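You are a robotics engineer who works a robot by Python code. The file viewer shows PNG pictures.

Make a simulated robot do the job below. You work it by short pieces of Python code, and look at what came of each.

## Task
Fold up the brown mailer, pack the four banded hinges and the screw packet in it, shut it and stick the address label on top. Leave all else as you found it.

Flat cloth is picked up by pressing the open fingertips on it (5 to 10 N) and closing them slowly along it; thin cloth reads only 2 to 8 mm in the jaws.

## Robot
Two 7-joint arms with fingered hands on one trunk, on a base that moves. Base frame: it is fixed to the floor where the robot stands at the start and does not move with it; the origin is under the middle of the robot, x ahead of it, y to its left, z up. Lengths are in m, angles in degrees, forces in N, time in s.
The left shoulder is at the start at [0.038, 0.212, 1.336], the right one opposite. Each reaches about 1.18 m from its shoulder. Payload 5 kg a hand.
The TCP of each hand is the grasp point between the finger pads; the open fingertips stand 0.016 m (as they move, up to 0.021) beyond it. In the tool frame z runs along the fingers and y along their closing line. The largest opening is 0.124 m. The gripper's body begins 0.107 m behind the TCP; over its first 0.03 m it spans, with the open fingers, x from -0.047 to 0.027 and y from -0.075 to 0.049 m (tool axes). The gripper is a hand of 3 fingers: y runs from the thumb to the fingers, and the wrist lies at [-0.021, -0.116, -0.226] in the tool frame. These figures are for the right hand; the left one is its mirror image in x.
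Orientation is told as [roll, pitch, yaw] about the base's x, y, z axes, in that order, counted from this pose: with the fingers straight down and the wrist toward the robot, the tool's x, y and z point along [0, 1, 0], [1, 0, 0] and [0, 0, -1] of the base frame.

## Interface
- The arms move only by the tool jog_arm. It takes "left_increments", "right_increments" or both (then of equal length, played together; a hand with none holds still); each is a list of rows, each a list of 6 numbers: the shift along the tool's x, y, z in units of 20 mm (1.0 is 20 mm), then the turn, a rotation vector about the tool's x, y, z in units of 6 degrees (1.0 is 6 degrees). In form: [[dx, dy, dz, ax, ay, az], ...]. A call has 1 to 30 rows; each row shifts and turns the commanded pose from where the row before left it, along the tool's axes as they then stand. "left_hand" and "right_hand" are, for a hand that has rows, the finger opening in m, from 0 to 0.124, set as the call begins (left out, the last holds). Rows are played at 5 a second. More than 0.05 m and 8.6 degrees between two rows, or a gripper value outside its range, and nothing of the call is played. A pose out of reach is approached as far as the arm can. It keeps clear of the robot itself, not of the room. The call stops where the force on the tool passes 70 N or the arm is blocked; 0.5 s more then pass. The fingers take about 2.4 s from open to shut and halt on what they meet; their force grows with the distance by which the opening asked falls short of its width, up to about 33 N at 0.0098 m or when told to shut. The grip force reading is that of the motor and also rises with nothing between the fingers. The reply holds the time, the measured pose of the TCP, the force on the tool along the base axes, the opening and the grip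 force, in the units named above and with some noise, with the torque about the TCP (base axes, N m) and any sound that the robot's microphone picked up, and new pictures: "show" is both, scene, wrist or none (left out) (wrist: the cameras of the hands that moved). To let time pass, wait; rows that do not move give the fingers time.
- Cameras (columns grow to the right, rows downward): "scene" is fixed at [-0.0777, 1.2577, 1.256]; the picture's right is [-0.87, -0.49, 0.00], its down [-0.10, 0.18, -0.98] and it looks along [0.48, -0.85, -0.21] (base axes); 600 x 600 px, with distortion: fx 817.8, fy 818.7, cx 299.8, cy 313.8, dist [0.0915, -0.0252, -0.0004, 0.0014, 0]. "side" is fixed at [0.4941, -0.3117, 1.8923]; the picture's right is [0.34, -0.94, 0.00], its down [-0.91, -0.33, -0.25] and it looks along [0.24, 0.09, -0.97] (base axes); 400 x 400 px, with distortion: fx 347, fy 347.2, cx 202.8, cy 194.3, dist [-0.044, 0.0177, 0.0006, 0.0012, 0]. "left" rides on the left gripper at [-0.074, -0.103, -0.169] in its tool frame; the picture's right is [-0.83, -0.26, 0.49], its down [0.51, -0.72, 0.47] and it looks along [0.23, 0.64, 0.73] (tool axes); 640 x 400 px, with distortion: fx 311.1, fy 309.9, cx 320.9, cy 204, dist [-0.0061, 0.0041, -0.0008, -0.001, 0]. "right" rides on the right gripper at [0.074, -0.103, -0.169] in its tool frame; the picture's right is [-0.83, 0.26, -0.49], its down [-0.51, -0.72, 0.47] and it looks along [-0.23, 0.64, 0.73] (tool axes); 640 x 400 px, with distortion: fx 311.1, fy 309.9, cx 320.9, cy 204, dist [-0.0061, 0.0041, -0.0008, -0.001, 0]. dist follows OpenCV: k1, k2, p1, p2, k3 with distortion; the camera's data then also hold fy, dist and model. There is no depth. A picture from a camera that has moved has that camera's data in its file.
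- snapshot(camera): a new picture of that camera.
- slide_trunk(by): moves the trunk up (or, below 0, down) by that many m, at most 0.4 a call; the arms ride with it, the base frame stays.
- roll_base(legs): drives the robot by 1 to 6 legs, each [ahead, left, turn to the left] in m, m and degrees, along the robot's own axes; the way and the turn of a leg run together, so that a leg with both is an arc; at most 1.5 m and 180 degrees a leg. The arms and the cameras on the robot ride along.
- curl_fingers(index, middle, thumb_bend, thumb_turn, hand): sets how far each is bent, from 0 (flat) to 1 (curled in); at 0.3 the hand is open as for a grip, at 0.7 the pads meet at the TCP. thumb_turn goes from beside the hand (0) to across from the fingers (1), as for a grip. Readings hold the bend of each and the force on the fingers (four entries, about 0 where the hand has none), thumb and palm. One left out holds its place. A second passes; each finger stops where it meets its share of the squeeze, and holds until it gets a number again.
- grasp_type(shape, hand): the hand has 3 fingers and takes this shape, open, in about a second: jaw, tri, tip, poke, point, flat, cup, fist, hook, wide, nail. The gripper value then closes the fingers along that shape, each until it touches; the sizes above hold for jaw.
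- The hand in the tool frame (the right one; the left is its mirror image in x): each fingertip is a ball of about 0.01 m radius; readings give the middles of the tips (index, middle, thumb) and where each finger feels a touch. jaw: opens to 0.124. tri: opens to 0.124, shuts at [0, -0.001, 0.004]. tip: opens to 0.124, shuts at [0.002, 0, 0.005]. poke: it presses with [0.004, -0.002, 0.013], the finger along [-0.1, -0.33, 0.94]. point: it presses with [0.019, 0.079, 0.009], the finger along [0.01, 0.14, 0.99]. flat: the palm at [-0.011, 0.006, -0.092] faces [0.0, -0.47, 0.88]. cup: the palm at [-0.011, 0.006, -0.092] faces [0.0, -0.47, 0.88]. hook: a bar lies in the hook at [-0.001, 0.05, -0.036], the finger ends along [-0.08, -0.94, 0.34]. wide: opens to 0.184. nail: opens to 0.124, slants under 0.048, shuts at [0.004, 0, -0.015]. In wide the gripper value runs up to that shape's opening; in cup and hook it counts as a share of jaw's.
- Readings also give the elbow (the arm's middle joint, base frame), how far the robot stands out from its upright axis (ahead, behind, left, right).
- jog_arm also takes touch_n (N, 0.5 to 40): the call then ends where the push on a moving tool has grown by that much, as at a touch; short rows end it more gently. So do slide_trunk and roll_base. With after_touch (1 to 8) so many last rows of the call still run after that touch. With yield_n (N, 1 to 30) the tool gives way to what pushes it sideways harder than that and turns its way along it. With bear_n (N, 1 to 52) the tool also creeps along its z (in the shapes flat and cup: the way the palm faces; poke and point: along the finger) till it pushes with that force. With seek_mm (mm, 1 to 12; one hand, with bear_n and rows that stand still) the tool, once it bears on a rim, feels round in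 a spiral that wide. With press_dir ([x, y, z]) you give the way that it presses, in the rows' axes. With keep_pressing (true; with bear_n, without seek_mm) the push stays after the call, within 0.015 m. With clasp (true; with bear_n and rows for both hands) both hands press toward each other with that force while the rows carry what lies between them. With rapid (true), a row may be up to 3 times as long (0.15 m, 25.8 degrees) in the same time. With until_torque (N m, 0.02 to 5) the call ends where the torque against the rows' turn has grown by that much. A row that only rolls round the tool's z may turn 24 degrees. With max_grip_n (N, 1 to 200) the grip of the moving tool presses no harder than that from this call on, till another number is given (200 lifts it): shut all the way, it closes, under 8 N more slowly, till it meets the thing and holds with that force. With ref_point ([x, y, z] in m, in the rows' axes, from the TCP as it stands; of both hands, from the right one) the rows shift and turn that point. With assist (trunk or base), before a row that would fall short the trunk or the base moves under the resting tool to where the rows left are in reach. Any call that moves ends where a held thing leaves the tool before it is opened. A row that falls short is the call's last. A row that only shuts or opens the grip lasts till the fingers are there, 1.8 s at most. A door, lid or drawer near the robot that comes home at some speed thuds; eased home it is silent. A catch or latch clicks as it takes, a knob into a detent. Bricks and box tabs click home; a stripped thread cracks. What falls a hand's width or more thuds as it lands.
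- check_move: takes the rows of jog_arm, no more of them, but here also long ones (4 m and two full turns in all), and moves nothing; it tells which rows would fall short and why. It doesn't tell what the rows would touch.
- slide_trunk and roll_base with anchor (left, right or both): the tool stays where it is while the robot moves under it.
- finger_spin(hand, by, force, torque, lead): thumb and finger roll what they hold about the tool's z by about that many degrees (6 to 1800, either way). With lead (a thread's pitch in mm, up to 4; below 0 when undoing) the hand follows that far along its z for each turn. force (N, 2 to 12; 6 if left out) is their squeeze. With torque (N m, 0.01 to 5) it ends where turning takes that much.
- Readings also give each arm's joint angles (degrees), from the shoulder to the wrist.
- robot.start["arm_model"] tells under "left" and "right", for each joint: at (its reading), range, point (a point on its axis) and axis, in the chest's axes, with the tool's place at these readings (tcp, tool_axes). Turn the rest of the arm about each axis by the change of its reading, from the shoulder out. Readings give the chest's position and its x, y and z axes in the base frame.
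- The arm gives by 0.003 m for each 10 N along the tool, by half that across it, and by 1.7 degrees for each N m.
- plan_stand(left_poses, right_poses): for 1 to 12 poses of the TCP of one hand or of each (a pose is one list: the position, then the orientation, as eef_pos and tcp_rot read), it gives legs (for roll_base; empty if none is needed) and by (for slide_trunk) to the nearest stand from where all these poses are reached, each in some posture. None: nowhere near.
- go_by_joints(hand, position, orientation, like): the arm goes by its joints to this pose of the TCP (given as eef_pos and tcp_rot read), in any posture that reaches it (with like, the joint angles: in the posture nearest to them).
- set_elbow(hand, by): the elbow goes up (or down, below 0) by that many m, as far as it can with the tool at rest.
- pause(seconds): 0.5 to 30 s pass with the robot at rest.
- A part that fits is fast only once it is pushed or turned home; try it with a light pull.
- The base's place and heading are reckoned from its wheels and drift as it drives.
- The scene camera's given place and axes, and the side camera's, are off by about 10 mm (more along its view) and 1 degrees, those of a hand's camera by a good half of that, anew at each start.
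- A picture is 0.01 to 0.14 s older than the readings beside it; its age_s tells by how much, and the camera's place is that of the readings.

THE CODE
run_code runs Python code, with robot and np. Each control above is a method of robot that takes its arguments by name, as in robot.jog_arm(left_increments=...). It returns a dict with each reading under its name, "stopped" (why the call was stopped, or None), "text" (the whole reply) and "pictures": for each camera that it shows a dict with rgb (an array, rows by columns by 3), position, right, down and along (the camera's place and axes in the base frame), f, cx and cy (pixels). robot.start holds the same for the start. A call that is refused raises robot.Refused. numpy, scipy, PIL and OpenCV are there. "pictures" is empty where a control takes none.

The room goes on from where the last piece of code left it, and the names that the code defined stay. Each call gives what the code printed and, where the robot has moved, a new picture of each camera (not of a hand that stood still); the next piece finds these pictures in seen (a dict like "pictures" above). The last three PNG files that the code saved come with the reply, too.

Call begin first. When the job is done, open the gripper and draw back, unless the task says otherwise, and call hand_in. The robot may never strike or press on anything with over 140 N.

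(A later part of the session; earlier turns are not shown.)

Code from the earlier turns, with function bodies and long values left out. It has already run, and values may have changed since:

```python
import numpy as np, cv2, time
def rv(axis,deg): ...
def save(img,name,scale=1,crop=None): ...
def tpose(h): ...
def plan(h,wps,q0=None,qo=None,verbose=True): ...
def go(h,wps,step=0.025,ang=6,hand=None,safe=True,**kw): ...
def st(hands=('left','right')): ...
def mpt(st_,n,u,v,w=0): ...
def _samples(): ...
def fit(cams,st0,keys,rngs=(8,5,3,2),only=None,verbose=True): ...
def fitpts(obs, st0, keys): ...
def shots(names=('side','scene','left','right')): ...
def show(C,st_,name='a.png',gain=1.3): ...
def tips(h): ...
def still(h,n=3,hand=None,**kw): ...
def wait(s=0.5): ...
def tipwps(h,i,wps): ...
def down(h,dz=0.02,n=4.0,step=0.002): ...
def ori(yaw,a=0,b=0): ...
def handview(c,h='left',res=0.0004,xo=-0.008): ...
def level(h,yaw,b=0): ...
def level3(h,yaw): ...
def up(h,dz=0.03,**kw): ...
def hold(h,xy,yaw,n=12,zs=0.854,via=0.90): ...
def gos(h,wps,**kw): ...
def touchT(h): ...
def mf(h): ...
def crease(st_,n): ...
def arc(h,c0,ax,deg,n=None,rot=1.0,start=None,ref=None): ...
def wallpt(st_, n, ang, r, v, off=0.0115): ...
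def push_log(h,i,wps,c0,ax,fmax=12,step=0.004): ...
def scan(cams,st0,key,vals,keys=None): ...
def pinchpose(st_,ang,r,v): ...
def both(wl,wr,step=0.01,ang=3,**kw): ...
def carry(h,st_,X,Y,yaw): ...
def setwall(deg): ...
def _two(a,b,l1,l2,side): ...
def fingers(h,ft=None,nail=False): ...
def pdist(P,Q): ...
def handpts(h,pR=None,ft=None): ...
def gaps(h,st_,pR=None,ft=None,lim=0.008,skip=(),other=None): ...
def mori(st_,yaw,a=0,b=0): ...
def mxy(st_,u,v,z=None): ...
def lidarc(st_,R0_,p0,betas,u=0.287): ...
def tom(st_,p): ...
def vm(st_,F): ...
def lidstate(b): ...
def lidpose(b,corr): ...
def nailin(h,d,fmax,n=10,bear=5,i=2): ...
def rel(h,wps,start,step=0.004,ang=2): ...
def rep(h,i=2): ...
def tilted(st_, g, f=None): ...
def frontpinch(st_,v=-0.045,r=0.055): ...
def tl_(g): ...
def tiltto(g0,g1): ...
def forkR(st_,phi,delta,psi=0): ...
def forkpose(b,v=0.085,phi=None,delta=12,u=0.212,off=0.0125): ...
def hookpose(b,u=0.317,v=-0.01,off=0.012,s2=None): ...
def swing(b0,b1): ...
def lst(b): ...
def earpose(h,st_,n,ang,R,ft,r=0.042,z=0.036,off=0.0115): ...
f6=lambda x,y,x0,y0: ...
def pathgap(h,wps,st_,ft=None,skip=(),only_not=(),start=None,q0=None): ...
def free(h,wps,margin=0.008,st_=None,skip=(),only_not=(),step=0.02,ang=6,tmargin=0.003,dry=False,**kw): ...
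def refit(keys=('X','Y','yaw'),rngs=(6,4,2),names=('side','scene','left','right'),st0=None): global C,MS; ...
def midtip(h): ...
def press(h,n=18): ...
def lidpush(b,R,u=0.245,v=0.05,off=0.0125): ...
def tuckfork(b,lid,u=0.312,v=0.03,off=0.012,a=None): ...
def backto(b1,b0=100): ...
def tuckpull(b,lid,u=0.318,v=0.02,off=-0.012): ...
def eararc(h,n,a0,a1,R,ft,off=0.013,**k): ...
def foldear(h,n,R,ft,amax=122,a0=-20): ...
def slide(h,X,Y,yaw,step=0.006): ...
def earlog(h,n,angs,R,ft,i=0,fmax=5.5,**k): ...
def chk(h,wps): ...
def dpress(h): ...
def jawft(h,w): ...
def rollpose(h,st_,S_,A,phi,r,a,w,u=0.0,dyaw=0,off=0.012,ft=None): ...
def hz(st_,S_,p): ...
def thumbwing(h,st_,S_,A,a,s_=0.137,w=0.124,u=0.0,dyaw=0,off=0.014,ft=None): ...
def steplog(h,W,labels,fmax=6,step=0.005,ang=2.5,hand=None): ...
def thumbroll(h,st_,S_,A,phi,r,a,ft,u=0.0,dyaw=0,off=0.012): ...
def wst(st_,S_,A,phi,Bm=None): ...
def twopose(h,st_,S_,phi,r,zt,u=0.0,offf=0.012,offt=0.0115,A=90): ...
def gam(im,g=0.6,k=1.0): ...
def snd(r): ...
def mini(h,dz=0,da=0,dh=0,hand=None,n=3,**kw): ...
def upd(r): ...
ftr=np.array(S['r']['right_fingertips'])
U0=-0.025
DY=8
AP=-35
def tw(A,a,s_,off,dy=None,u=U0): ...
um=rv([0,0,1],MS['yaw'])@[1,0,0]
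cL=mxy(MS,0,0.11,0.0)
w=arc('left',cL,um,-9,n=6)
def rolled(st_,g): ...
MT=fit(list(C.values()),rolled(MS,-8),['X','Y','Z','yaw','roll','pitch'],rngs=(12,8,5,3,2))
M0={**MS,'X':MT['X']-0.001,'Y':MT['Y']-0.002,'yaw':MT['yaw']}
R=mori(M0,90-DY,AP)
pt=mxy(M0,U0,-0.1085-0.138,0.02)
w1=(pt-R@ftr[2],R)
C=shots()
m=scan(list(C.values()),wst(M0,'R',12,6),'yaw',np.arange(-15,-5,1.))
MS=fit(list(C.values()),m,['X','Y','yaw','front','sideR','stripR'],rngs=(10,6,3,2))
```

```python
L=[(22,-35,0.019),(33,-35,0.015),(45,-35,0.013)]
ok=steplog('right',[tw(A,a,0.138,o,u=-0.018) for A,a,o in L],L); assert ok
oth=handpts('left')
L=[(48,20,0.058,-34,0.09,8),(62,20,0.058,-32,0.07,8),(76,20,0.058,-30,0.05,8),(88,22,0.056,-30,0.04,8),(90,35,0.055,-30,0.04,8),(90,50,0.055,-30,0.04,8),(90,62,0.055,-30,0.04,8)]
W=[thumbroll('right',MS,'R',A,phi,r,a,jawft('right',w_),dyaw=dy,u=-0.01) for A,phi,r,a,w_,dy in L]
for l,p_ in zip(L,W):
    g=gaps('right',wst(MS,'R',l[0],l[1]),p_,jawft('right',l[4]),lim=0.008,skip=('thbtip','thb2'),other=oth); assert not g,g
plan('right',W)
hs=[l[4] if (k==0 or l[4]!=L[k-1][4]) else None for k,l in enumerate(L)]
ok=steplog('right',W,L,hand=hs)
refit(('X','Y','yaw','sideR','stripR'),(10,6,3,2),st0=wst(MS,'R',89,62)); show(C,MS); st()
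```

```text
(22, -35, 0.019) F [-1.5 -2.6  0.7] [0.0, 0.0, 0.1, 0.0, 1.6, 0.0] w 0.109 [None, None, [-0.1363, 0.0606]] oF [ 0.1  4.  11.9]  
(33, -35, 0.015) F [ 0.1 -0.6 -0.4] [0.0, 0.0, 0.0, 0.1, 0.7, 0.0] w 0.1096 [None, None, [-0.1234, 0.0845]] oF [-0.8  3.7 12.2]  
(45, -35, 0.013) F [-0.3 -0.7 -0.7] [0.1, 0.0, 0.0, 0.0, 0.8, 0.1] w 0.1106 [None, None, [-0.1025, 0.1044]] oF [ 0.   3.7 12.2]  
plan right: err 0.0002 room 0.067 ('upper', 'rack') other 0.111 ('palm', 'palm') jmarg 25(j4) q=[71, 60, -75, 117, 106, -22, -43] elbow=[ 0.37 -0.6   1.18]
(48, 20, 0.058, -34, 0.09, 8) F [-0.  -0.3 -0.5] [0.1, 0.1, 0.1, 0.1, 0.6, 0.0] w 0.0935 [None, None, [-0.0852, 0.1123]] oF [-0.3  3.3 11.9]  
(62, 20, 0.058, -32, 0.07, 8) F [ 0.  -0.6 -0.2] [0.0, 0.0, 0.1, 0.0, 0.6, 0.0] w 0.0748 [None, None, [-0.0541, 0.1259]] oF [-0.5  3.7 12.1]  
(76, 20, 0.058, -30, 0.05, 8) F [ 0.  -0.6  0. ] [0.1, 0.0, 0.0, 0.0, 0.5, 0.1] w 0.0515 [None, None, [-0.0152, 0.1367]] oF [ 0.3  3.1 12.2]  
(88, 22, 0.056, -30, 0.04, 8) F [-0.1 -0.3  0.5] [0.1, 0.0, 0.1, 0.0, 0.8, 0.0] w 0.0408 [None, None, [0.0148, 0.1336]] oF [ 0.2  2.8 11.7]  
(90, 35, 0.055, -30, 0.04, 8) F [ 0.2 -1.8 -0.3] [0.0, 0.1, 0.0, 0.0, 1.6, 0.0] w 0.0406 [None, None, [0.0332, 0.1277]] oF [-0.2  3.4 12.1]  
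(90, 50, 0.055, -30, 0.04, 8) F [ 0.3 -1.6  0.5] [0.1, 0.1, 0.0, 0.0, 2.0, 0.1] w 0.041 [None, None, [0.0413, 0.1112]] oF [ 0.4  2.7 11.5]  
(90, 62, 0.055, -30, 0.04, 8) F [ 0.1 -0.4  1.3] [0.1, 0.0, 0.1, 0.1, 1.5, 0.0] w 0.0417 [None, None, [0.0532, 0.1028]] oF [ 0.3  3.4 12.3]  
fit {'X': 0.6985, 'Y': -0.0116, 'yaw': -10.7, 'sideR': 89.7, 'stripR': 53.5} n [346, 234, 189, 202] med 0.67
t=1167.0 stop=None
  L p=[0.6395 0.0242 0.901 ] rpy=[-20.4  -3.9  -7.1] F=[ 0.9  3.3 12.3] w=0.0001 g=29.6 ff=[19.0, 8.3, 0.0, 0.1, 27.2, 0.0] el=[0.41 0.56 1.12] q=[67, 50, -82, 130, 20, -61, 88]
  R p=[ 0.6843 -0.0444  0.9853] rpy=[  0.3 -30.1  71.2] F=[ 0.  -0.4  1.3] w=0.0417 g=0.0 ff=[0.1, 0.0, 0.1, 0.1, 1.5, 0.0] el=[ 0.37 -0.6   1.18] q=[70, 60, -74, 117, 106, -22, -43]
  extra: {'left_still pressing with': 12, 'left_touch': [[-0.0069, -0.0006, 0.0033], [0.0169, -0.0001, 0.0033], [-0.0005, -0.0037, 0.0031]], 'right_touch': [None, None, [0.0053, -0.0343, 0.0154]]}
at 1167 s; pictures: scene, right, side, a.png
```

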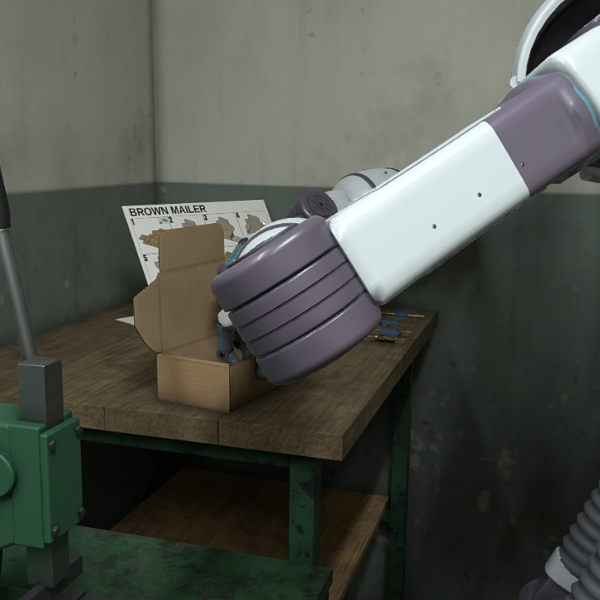

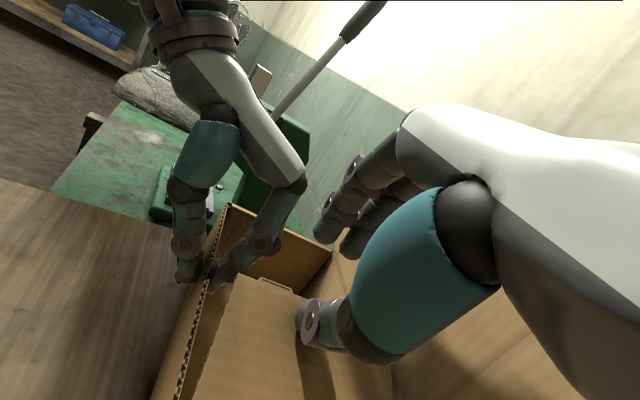

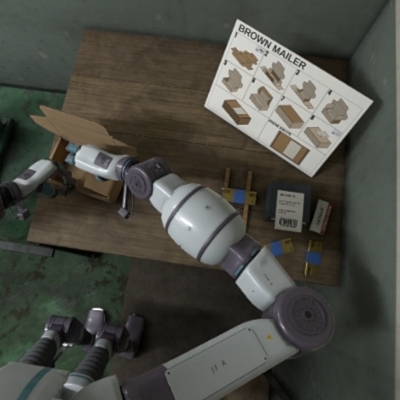

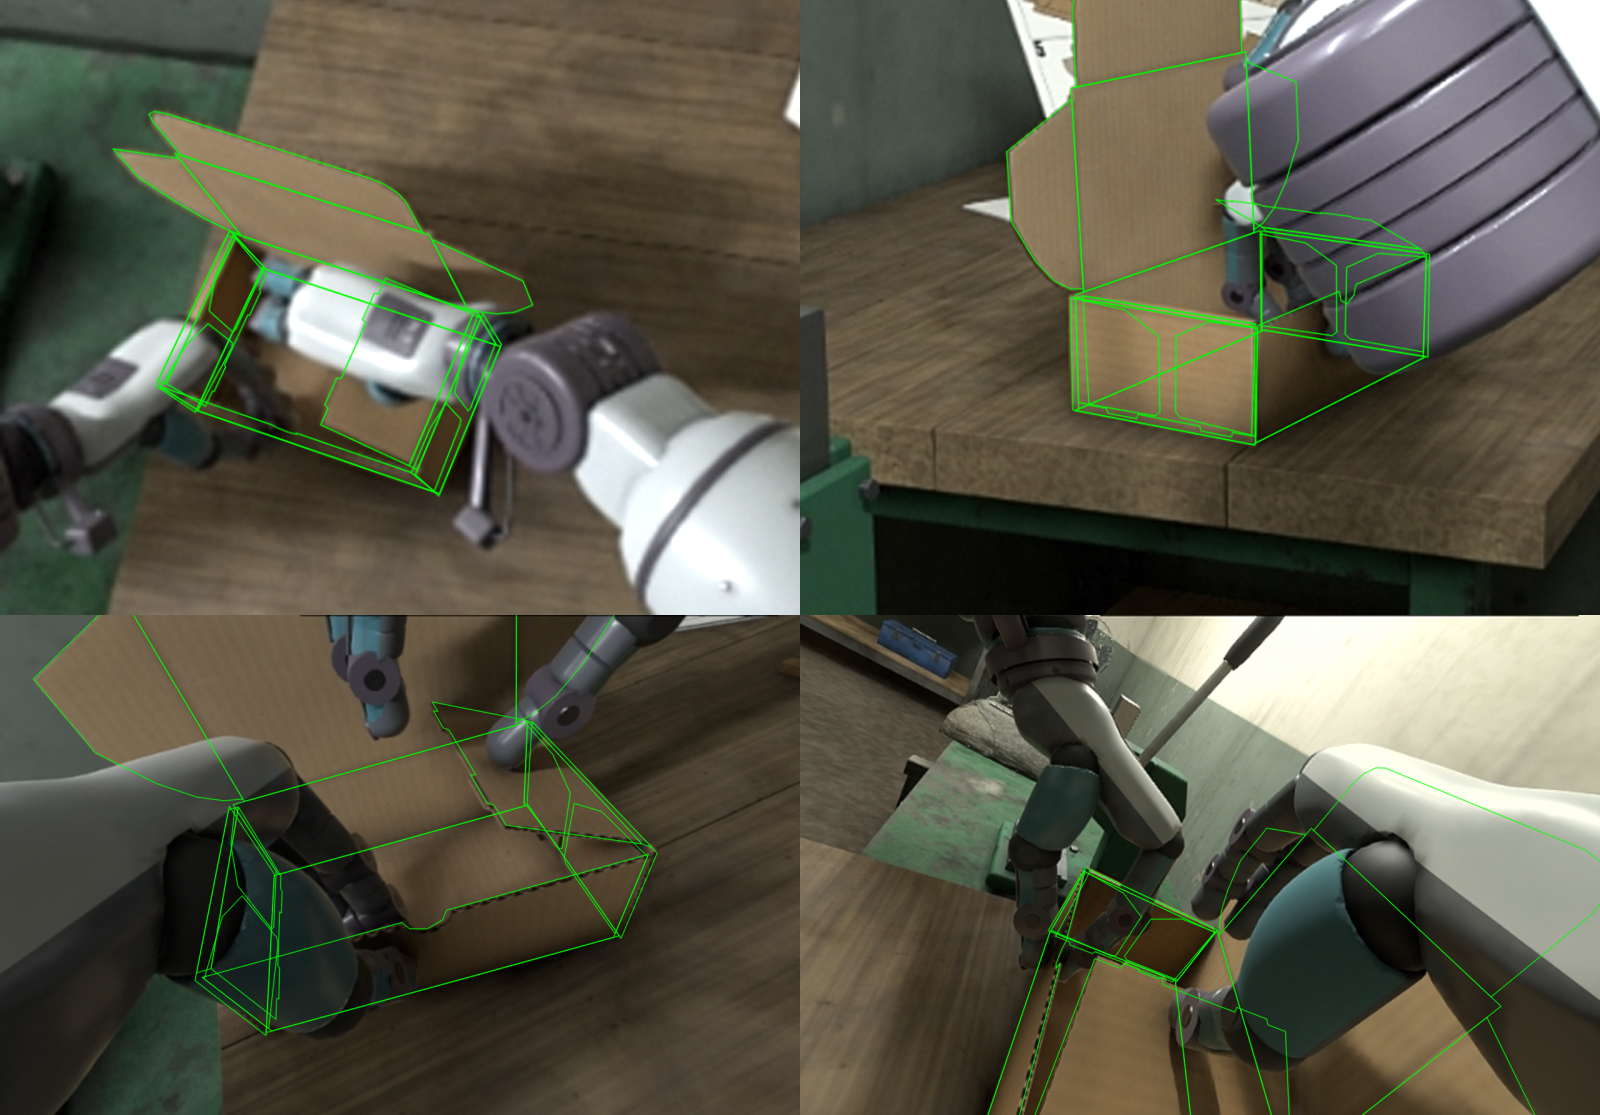

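```python
L=[(90,40,0.055,-30,0.04,8),(84,25,0.056,-30,0.04,8),(72,22,0.056,-30,0.04,8),(60,18,0.056,-32,0.04,8),(51,14,0.056,-33,0.04,8)]
W=[thumbroll('right',MS,'R',A,phi,r,a,jawft('right',w_),dyaw=dy,u=-0.01) for A,phi,r,a,w_,dy in L]
go('right',W,step=0.005,ang=2.5)
p,R=tpose('right'); vm_=rv([0,0,1],MS['yaw'])@[0,-1,0]
go('right',[(p+[0,0,0.04],R)],step=0.01); still('right',3,0.05)
refit(('sideR','stripR'),(8,6,4,3,2),st0=wst(MS,'R',57,22,Bm=19))
A0=MS['sideR']; ph0=MS['stripR']+MS['innerR']
w0=rollpose('right',MS,'R',A0,ph0,0.057,-43,0.05,u=-0.003,dyaw=8,off=0.024)
wps=[(w0[0]+[0,0,0.045]+vm_*0.012,w0[1]),w0]
free('right',wps,dry=True); free('right',wps,margin=0.004)
L=[(A0+3,ph0,0.057,-43,8),(74,22,0.052,-42,6),(86,24,0.045,-41,3),(90,45,0.039,-39,0),(90,68,0.039,-35,0)]
W=[rollpose('right',MS,'R',A,phi,r,a,0.05,u=-0.002,dyaw=dy) for A,phi,r,a,dy in L]
L2=[(88,0.04,0.056),(108,0.042,0.051),(128,0.043,0.046),(148,0.044,0.04)]
W2=[twopose('right',MS,'R',*l,offt=0.0125) for l in L2]; print([w_[1:] for w_ in W2])
plan('right',W+[w_[0] for w_ in W2])
ok=steplog('right',W,L); assert ok
ok=steplog('right',[w_[0] for w_ in W2],L2,hand=[0.0465,None,W2[2][1],W2[3][1]],fmax=8,step=0.004)
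refit(('X','Y','yaw','sideR','stripR','innerR'),(10,6,3,2),st0=wst(MS,'R',90,145,Bm=105)); show(C,MS); st()
save(gam(C['left']['rgb'],0.7,1.3),'b.png',scale=4,crop=(300,40,620,300))
```

```text
fit {'sideR': 57.2, 'stripR': 25.7} n [399, 238, 222, 335] med 0.62
gaps card (0.0115, 'idxtip', 'innerR', 1) hand (0.1721, 'idxtip', 'palm', 0) room (0.0669, 'thbtip', 'table', 1)
plan right: err 0.0000 room 0.056 ('upper', 'rack') other 0.253 ('palm', 'cam') jmarg 3(j5) q=[37, 72, -47, 110, 160, -37, -104] elbow=[ 0.23 -0.65  1.18]
[(0.0472, -31.2), (0.0464, -20.9), (0.0413, -12.6), (0.0326, -6.0)]
plan right: err 0.0001 room 0.057 ('upper', 'rack') other 0.103 ('palm', 'palm') jmarg 17(j5) q=[70, 55, -72, 111, 90, -48, -36] elbow=[ 0.39 -0.58  1.16]
(60.17816428732237, 28.74431828194396, 0.057, -43, 8) F [0.  0.  0.1] [0.1, 0.0, 0.1, 0.0, 0.0, 0.0] w 0.05 [None, None, None] oF [ 0.8  1.6 11.9]  
(74, 22, 0.052, -42, 6) F [-0.2 -0.   0. ] [0.1, 0.0, 0.0, 0.0, 0.0, 0.0] w 0.05 [None, None, None] oF [ 0.3  1.4 11.8]  
(86, 24, 0.045, -41, 3) F [-0.1 -0.3 -0.1] [0.4, 0.0, 0.1, 0.0, 0.0, 0.0] w 0.0515 [[0.011, 0.121], None, None] oF [ 1.   1.6 12. ]  
(90, 45, 0.039, -39, 0) F [ 0.7 -0.2  0.6] [1.1, 0.0, 0.0, 0.1, 0.0, 0.0] w 0.0515 [[0.03, 0.1097], None, None] oF [ 0.7  1.3 11.6]  
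(90, 68, 0.039, -35, 0) F [-0.1 -0.9  1.5] [0.0, 2.1, 0.0, 0.0, 0.1, 0.0] w 0.0506 [None, [0.0415, 0.0922], None] oF [ 1.5  1.4 11.8]  
(88, 0.04, 0.056) F [-0.8 -0.7  1.7] [0.1, 1.7, 0.0, 0.1, 0.4, 0.0] w 0.0459 [None, [0.0515, 0.0791], [-0.0021, 0.0561]] oF [ 1.2  1.8 11.5]  
(108, 0.042, 0.051) F [-0.1  0.1  1.8] [0.0, 1.3, 0.1, 0.0, 0.0, 0.0] w 0.0452 [None, [0.0507, 0.061], None] oF [ 0.8  1.3 11.6]  
(128, 0.043, 0.046) F [ 0.2 -2.1  3.5] [0.0, 1.5, 0.0, 0.1, 1.8, 0.0] w 0.0404 [None, [0.0458, 0.0459], [-0.0012, 0.0461]] oF [ 1.1  1.6 11.9]  
(148, 0.044, 0.04) F [-0.8 -1.1  3.7] [1.5, 0.8, 0.0, 0.1, 2.7, 0.0] w 0.0314 [[0.0306, 0.0381], [0.031, 0.0374], [-0.0008, 0.0387]] oF [ 0.6  1.4 11.5]  
fit {'X': 0.6981, 'Y': -0.013, 'yaw': -10.7, 'sideR': 90.6, 'stripR': 29.4, 'innerR': 106.6} n [349, 230, 152, 219] med 0.57
t=1195.2 stop=None
  L p=[0.6388 0.0231 0.9003] rpy=[-20.4  -3.9  -7.1] F=[ 0.9  1.3 11.5] w=0.0001 g=30.4 ff=[19.5, 8.6, 0.1, 0.0, 27.9, 0.0] el=[0.4  0.56 1.13] q=[67, 50, -82, 130, 20, -61, 88]
  R p=[ 0.681  -0.1045  0.8963] rpy=[ 0.  -5.7 79.5] F=[-1.  -0.9  3.7] w=0.0314 g=1.7 ff=[1.5, 0.8, 0.0, 0.1, 2.7, 0.0] el=[ 0.38 -0.57  1.14] q=[64, 54, -65, 111, 88, -51, -36]
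  extra: {'left_still pressing with': 12, 'left_touch': [[-0.0068, -0.001, 0.0028], [0.0173, -0.0002, 0.0039], [-0.0008, -0.0024, 0.0033]], 'right_touch': [[0.0093, 0.016, 0.0078], [-0.0163, 0.0162, 0.0086], [0.0006, -0.0153, 0.0041]]}
at 1195 s; pictures: scene, right, side, a.png, b.png
```

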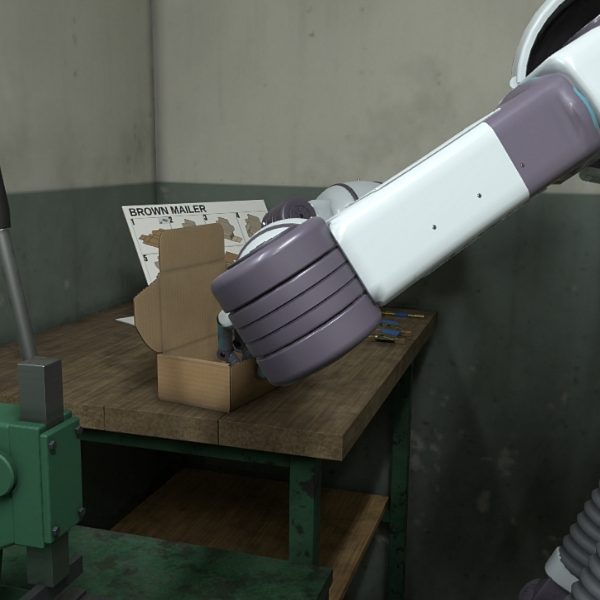

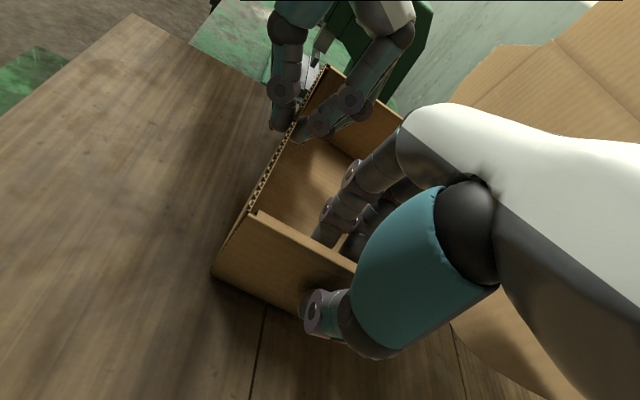

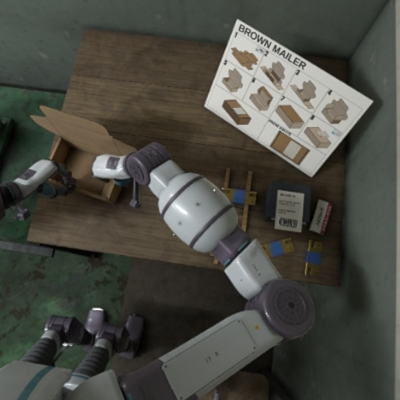

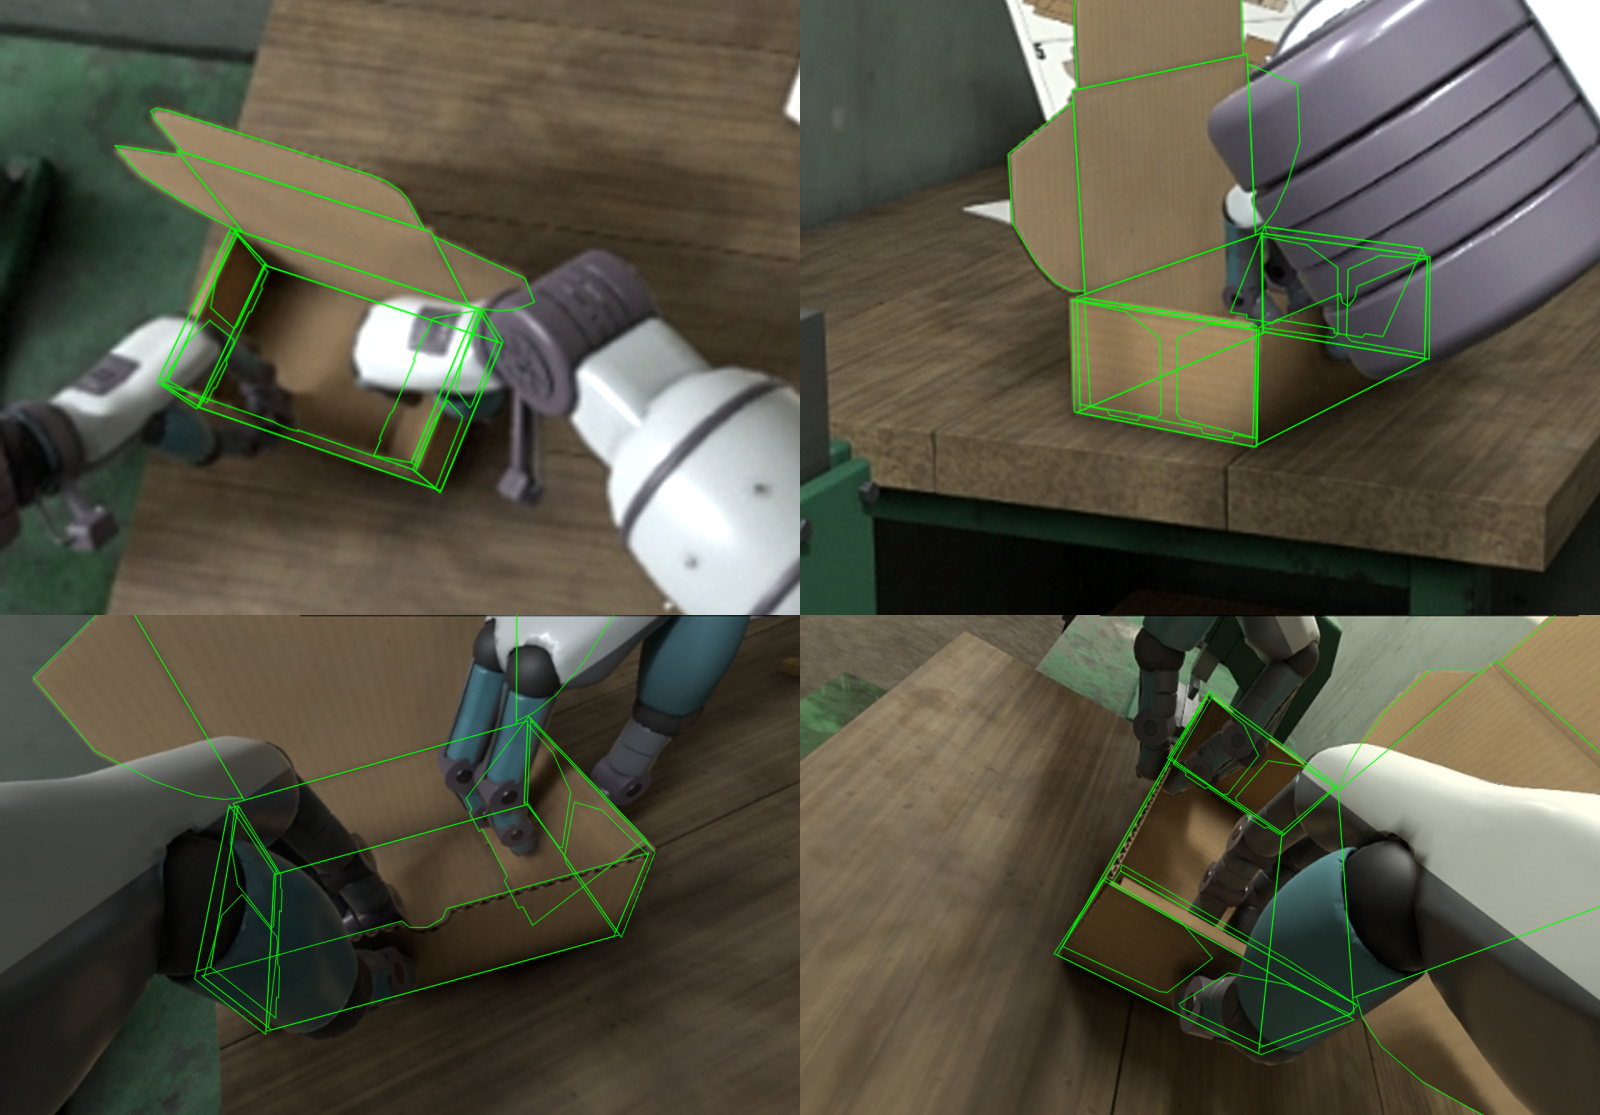

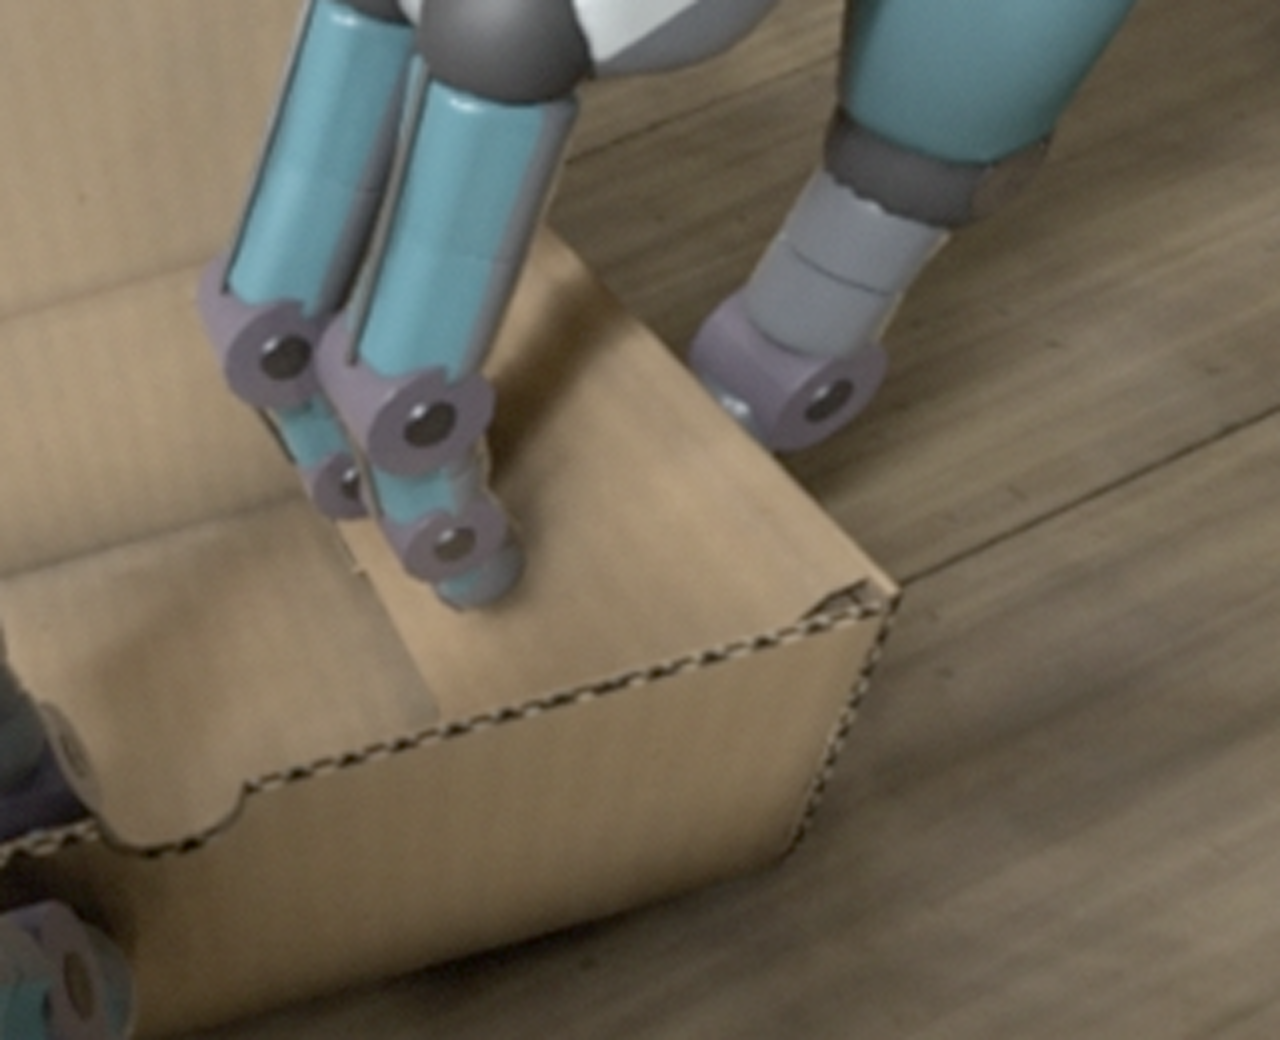

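```python
MS=wst(MS,'R',90,148)
w_=twopose('right',MS,'R',160,0.044,0.034,offt=0.013); print(w_[1:])
steplog('right',[w_[0]],[160],hand=[w_[1]],fmax=12,step=0.003)
mini('right',dz=0.0015,dh=-0.002,hand=0.019)
mini('right',dz=0.0015,da=-4,dh=-0.002,hand=0.012)
mini('right',dz=0.0005,da=-4,dh=-0.001,hand=0.003,n=5)
C=shots(('left',)); save(gam(C['left']['rgb'],0.7,1.3),'b.png',scale=4,crop=(300,40,620,300))
```

```text
(0.0259, -6.5)
160 F [ 0.1 -0.2  3.1] [1.3, 1.0, 0.1, 0.1, 1.3, 0.0] w 0.0254 [[0.0245, 0.0347], [0.0237, 0.0344], [0.0001, 0.0348]] oF [-0.3  1.5 11.8]  
F [-0.5  0.6 -0.1] [4.1, 2.4, 0.0, 0.1, 5.4, 0.0] w 0.0212 [[0.0208, 0.0363], [0.0213, 0.0363], [0.0003, 0.0343]]  {}
F [-1.7  2.9  0. ] [9.3, 6.2, 0.1, 0.1, 12.6, 0.0] w 0.0166 [[0.0195, 0.0388], [0.0208, 0.0389], [0.0009, 0.0367]]  {}
F [ 0.2 -1.6  0.1] [12.2, 6.4, 0.0, 0.0, 20.7, 0.1] w 0.0099 [[0.0098, 0.0446], [0.0111, 0.0446], [0.0009, 0.0406]]  {}
at 1203 s; pictures: scene, right, side, b.png
```

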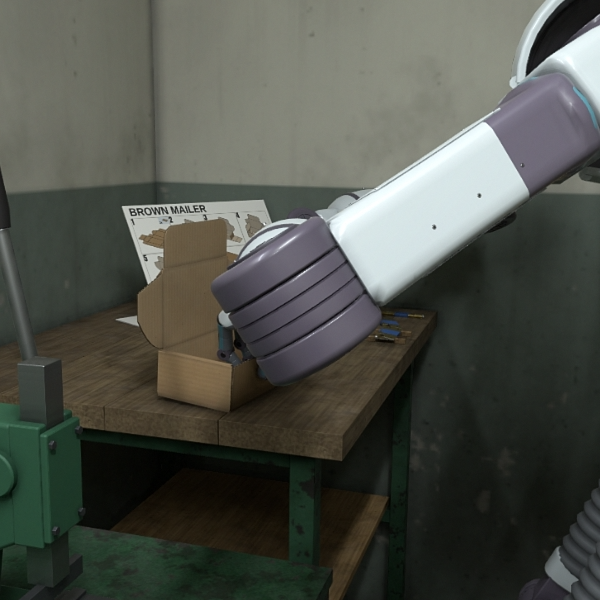

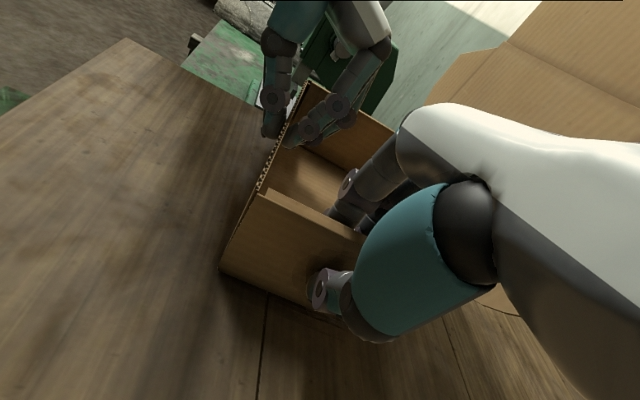

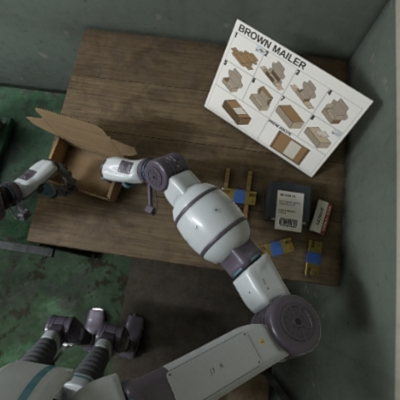

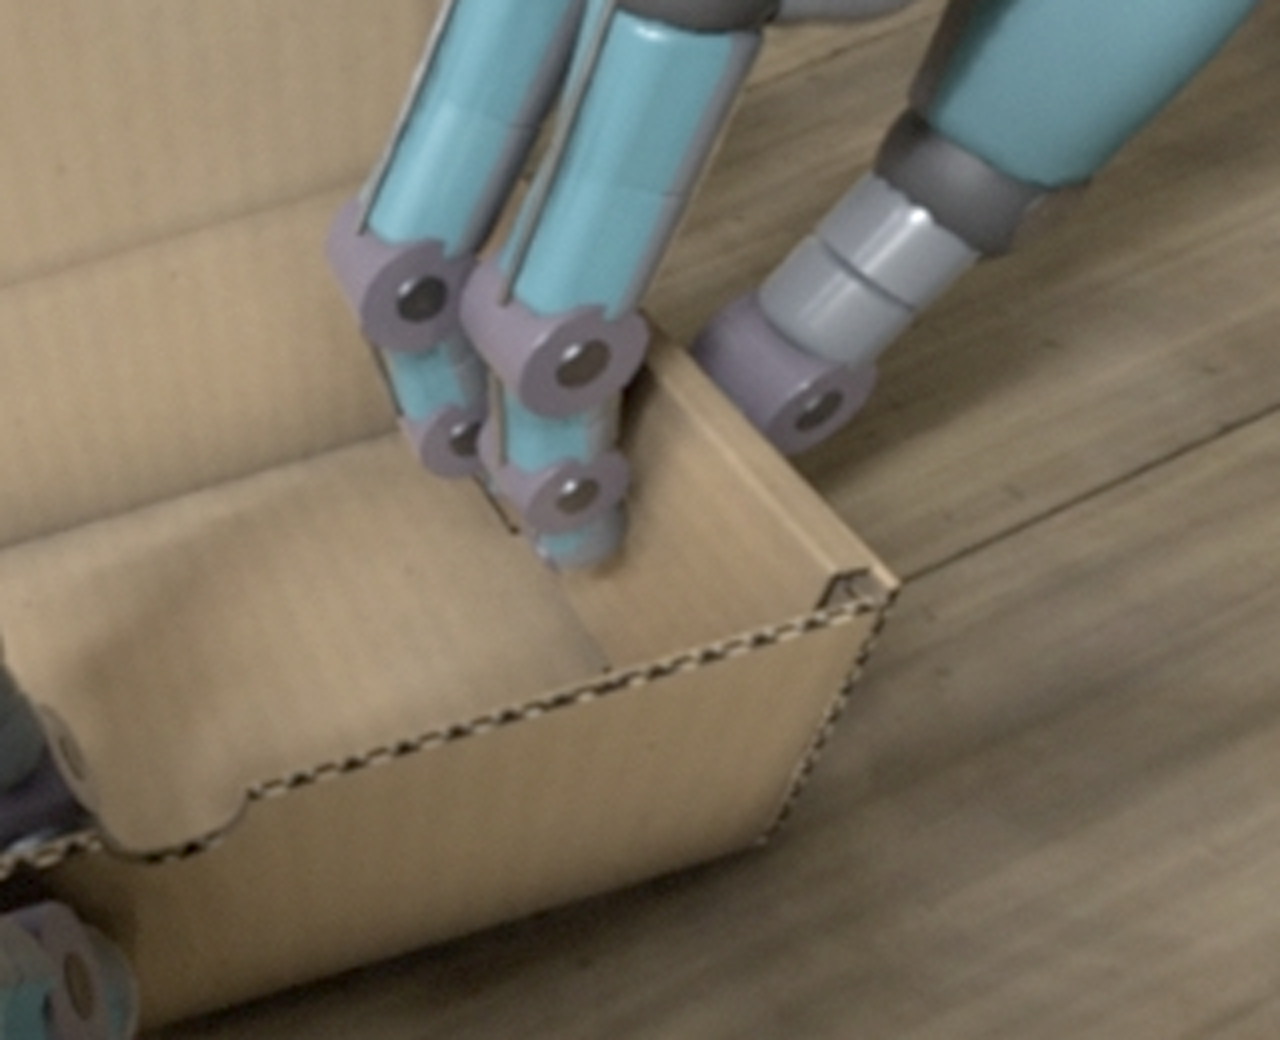

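```python
mini('right',dz=-0.004)
mini('right',dz=-0.002,da=3)
mini('right',hand=0.008,n=4); mini('right',hand=0.012,n=4); mini('right',hand=0.018,n=4)
C=shots(('left',)); save(gam(C['left']['rgb'],0.7,1.3),'b.png',scale=4,crop=(300,40,620,300))
```

```text
F [ 3.4 -3.1  2.7] [12.4, 6.2, 0.0, 0.0, 21.9, 0.0] w 0.0103 [[0.0089, 0.0414], [0.0101, 0.0413], [0.0004, 0.036]]  {}
F [ 3.3 -4.1  4.4] [11.8, 5.8, 0.0, 0.0, 22.1, 0.0] w 0.0103 [[0.0113, 0.0398], [0.012, 0.0389], [0.0015, 0.0366]]  {}
F [-0.2 -1.9  0.6] [5.4, 3.3, 0.0, 0.0, 9.8, 0.0] w 0.011 [[0.0097, 0.041], [0.0104, 0.0403], [0.0016, 0.0373]]  {}
>>> heard: click, click
F [ 0.4 -0.3  0.8] [1.2, 0.8, 0.0, 0.1, 2.1, 0.1] w 0.0125 [[0.0101, 0.0407], [0.0112, 0.0407], [0.0005, 0.037]]  {'heard': 'click, click'}
F [ 0.1 -0.1  0.4] [0.1, 0.1, 0.0, 0.1, 0.0, 0.0] w 0.0165 [None, None, None]  {}
at 1211 s; pictures: scene, right, side, b.png
```

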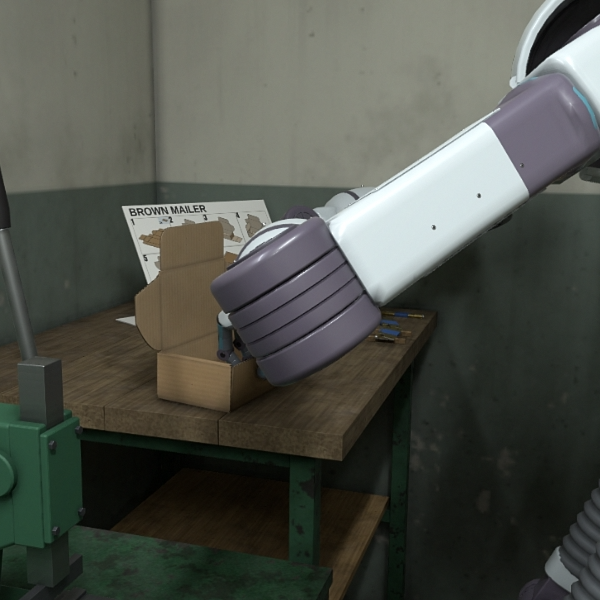

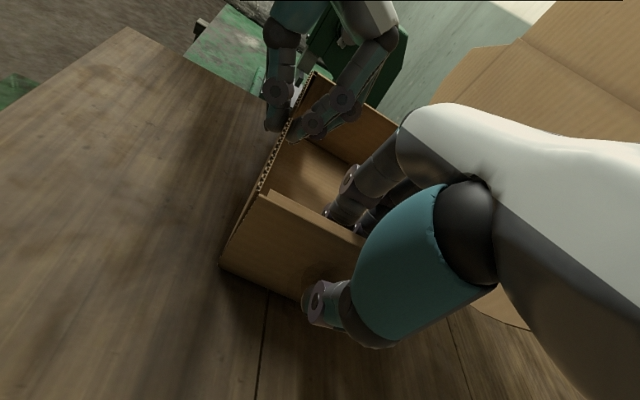

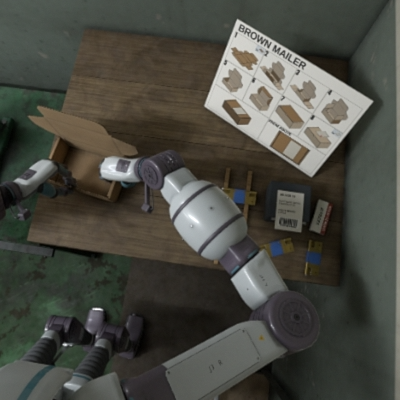

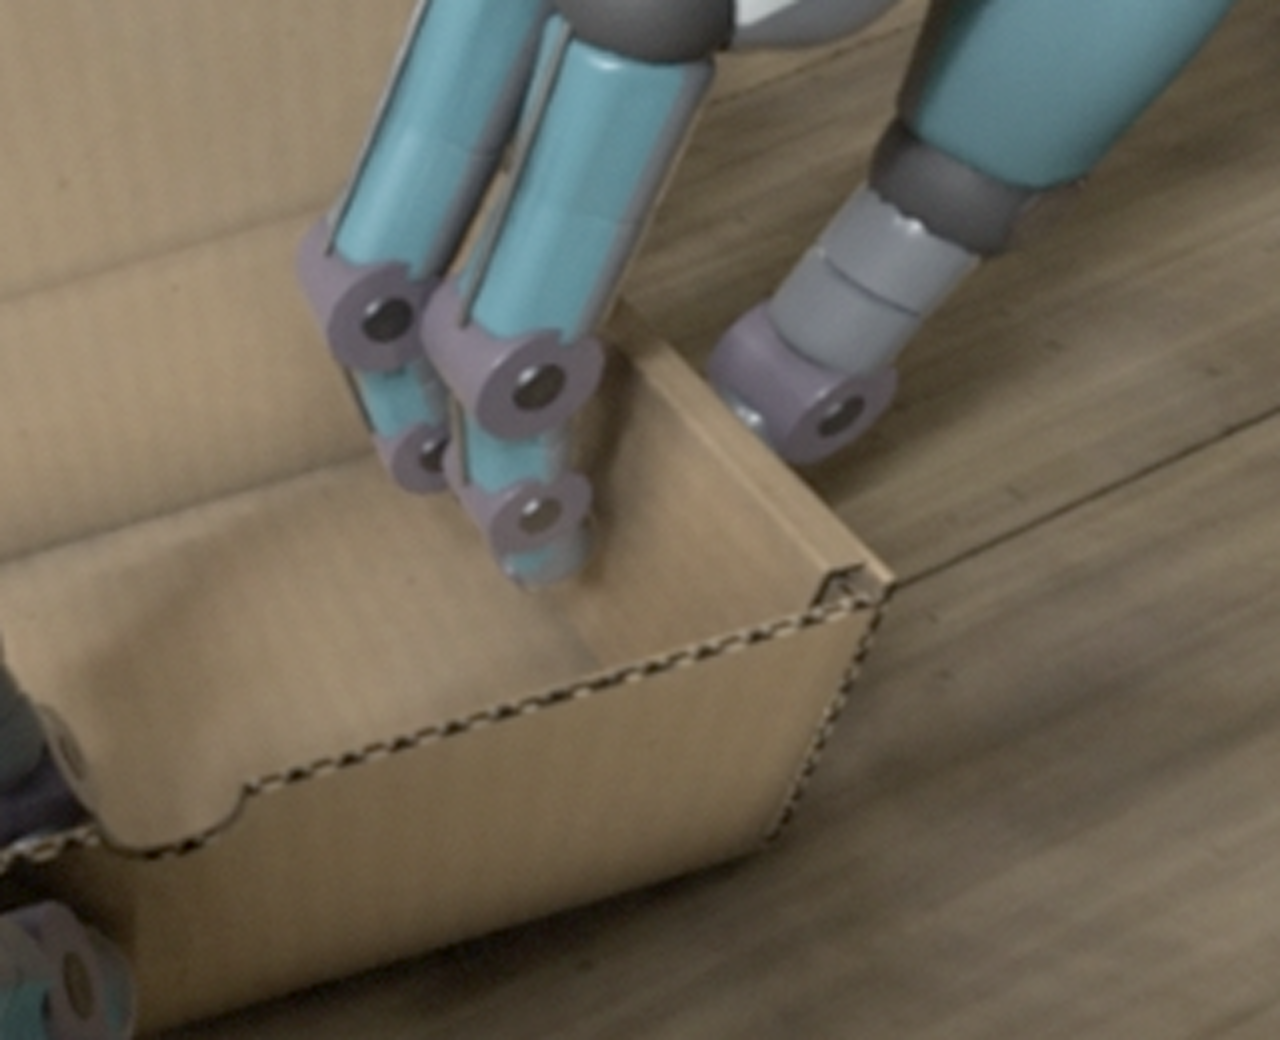

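```python
still('right',3,0.04); MS=wst(MS,'R',90,180)
p,R=tpose('right'); R2=mori(MS,86,-6)
go('right',[(p+[0,0,0.02],R2),(p+[0,0,0.085],R2)],step=0.008,ang=3)
free('right',[(np.array([0.63,-0.33,1.04]),ori(50,-10))])
refit(('X','Y','yaw','front','back','lid'),(8,5,3,2))
still('left',7,bear_n=1.5,press_dir=dpress('left'))
slide('left',0.69,-0.10,0); still('left',5,bear_n=2,press_dir=dpress('left'))
still('left',6,0.04,max_grip_n=200)
refit(('X','Y','yaw','front','back','lid'),(8,5,3,2))
p,R=tpose('left'); 
wps=[(p+[0,0.01,0.08],R),(np.array([0.60,0.07,1.0]),ori(-20,-8,-10)),(np.array([0.59,0.20,1.0]),ori(-50,-10,0))]
free('left',wps,margin=0.005)
refit(('X','Y','yaw','front','back','lid','tuck','dustL','dustR'),(6,4,3,2)); show(C,MS); st()
```

```text
fit {'X': 0.7008, 'Y': -0.0137, 'yaw': -9.7, 'front': 86.0, 'back': 93.3, 'lid': -6.5} n [398, 225, 184, 390] med 0.76
scan yaw best 0.0 [59, 104, 166, 214, 240, 195, 121, 52, 0]
fit {'X': 0.6887, 'Y': -0.0992, 'yaw': -0.1, 'front': 87.7, 'back': 91.7} n [400, 125, 215, 377] med 0.51
fit {'X': 0.6887, 'Y': -0.0996, 'yaw': -0.2, 'front': 86.6, 'back': 89.1, 'lid': -2.2} n [405, 136, 212, 401] med 0.44
fit {'X': 0.6895, 'Y': -0.0991, 'yaw': -0.4, 'front': 88.7, 'back': 89.0, 'lid': -2.4, 'tuck': 3.6, 'dustL': 1.9, 'dustR': -0.4} n [467, 334, 356, 423] med 0.44
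t=1233.3 stop=None
  L p=[0.5888 0.1983 1.0012] rpy=[  0.2 -10.  -49.9] F=[-0.5  0.1  0. ] w=0.0402 g=0.0 ff=[0.0, 0.0, 0.1, 0.0, 0.0, 0.0] el=[0.25 0.68 1.29] q=[80, 80, -83, 138, 61, -35, 16]
  R p=[ 0.6324 -0.3309  1.0393] rpy=[ -0.  -10.1  49.8] F=[-0.5 -0.2 -1.2] w=0.0369 g=0.1 ff=[0.0, 0.0, 0.1, 0.0, 0.0, 0.0] el=[ 0.18 -0.69  1.33] q=[59, 91, -56, 125, 102, -34, -26]
at 1233 s; pictures: scene, right, left, side, a.png
```

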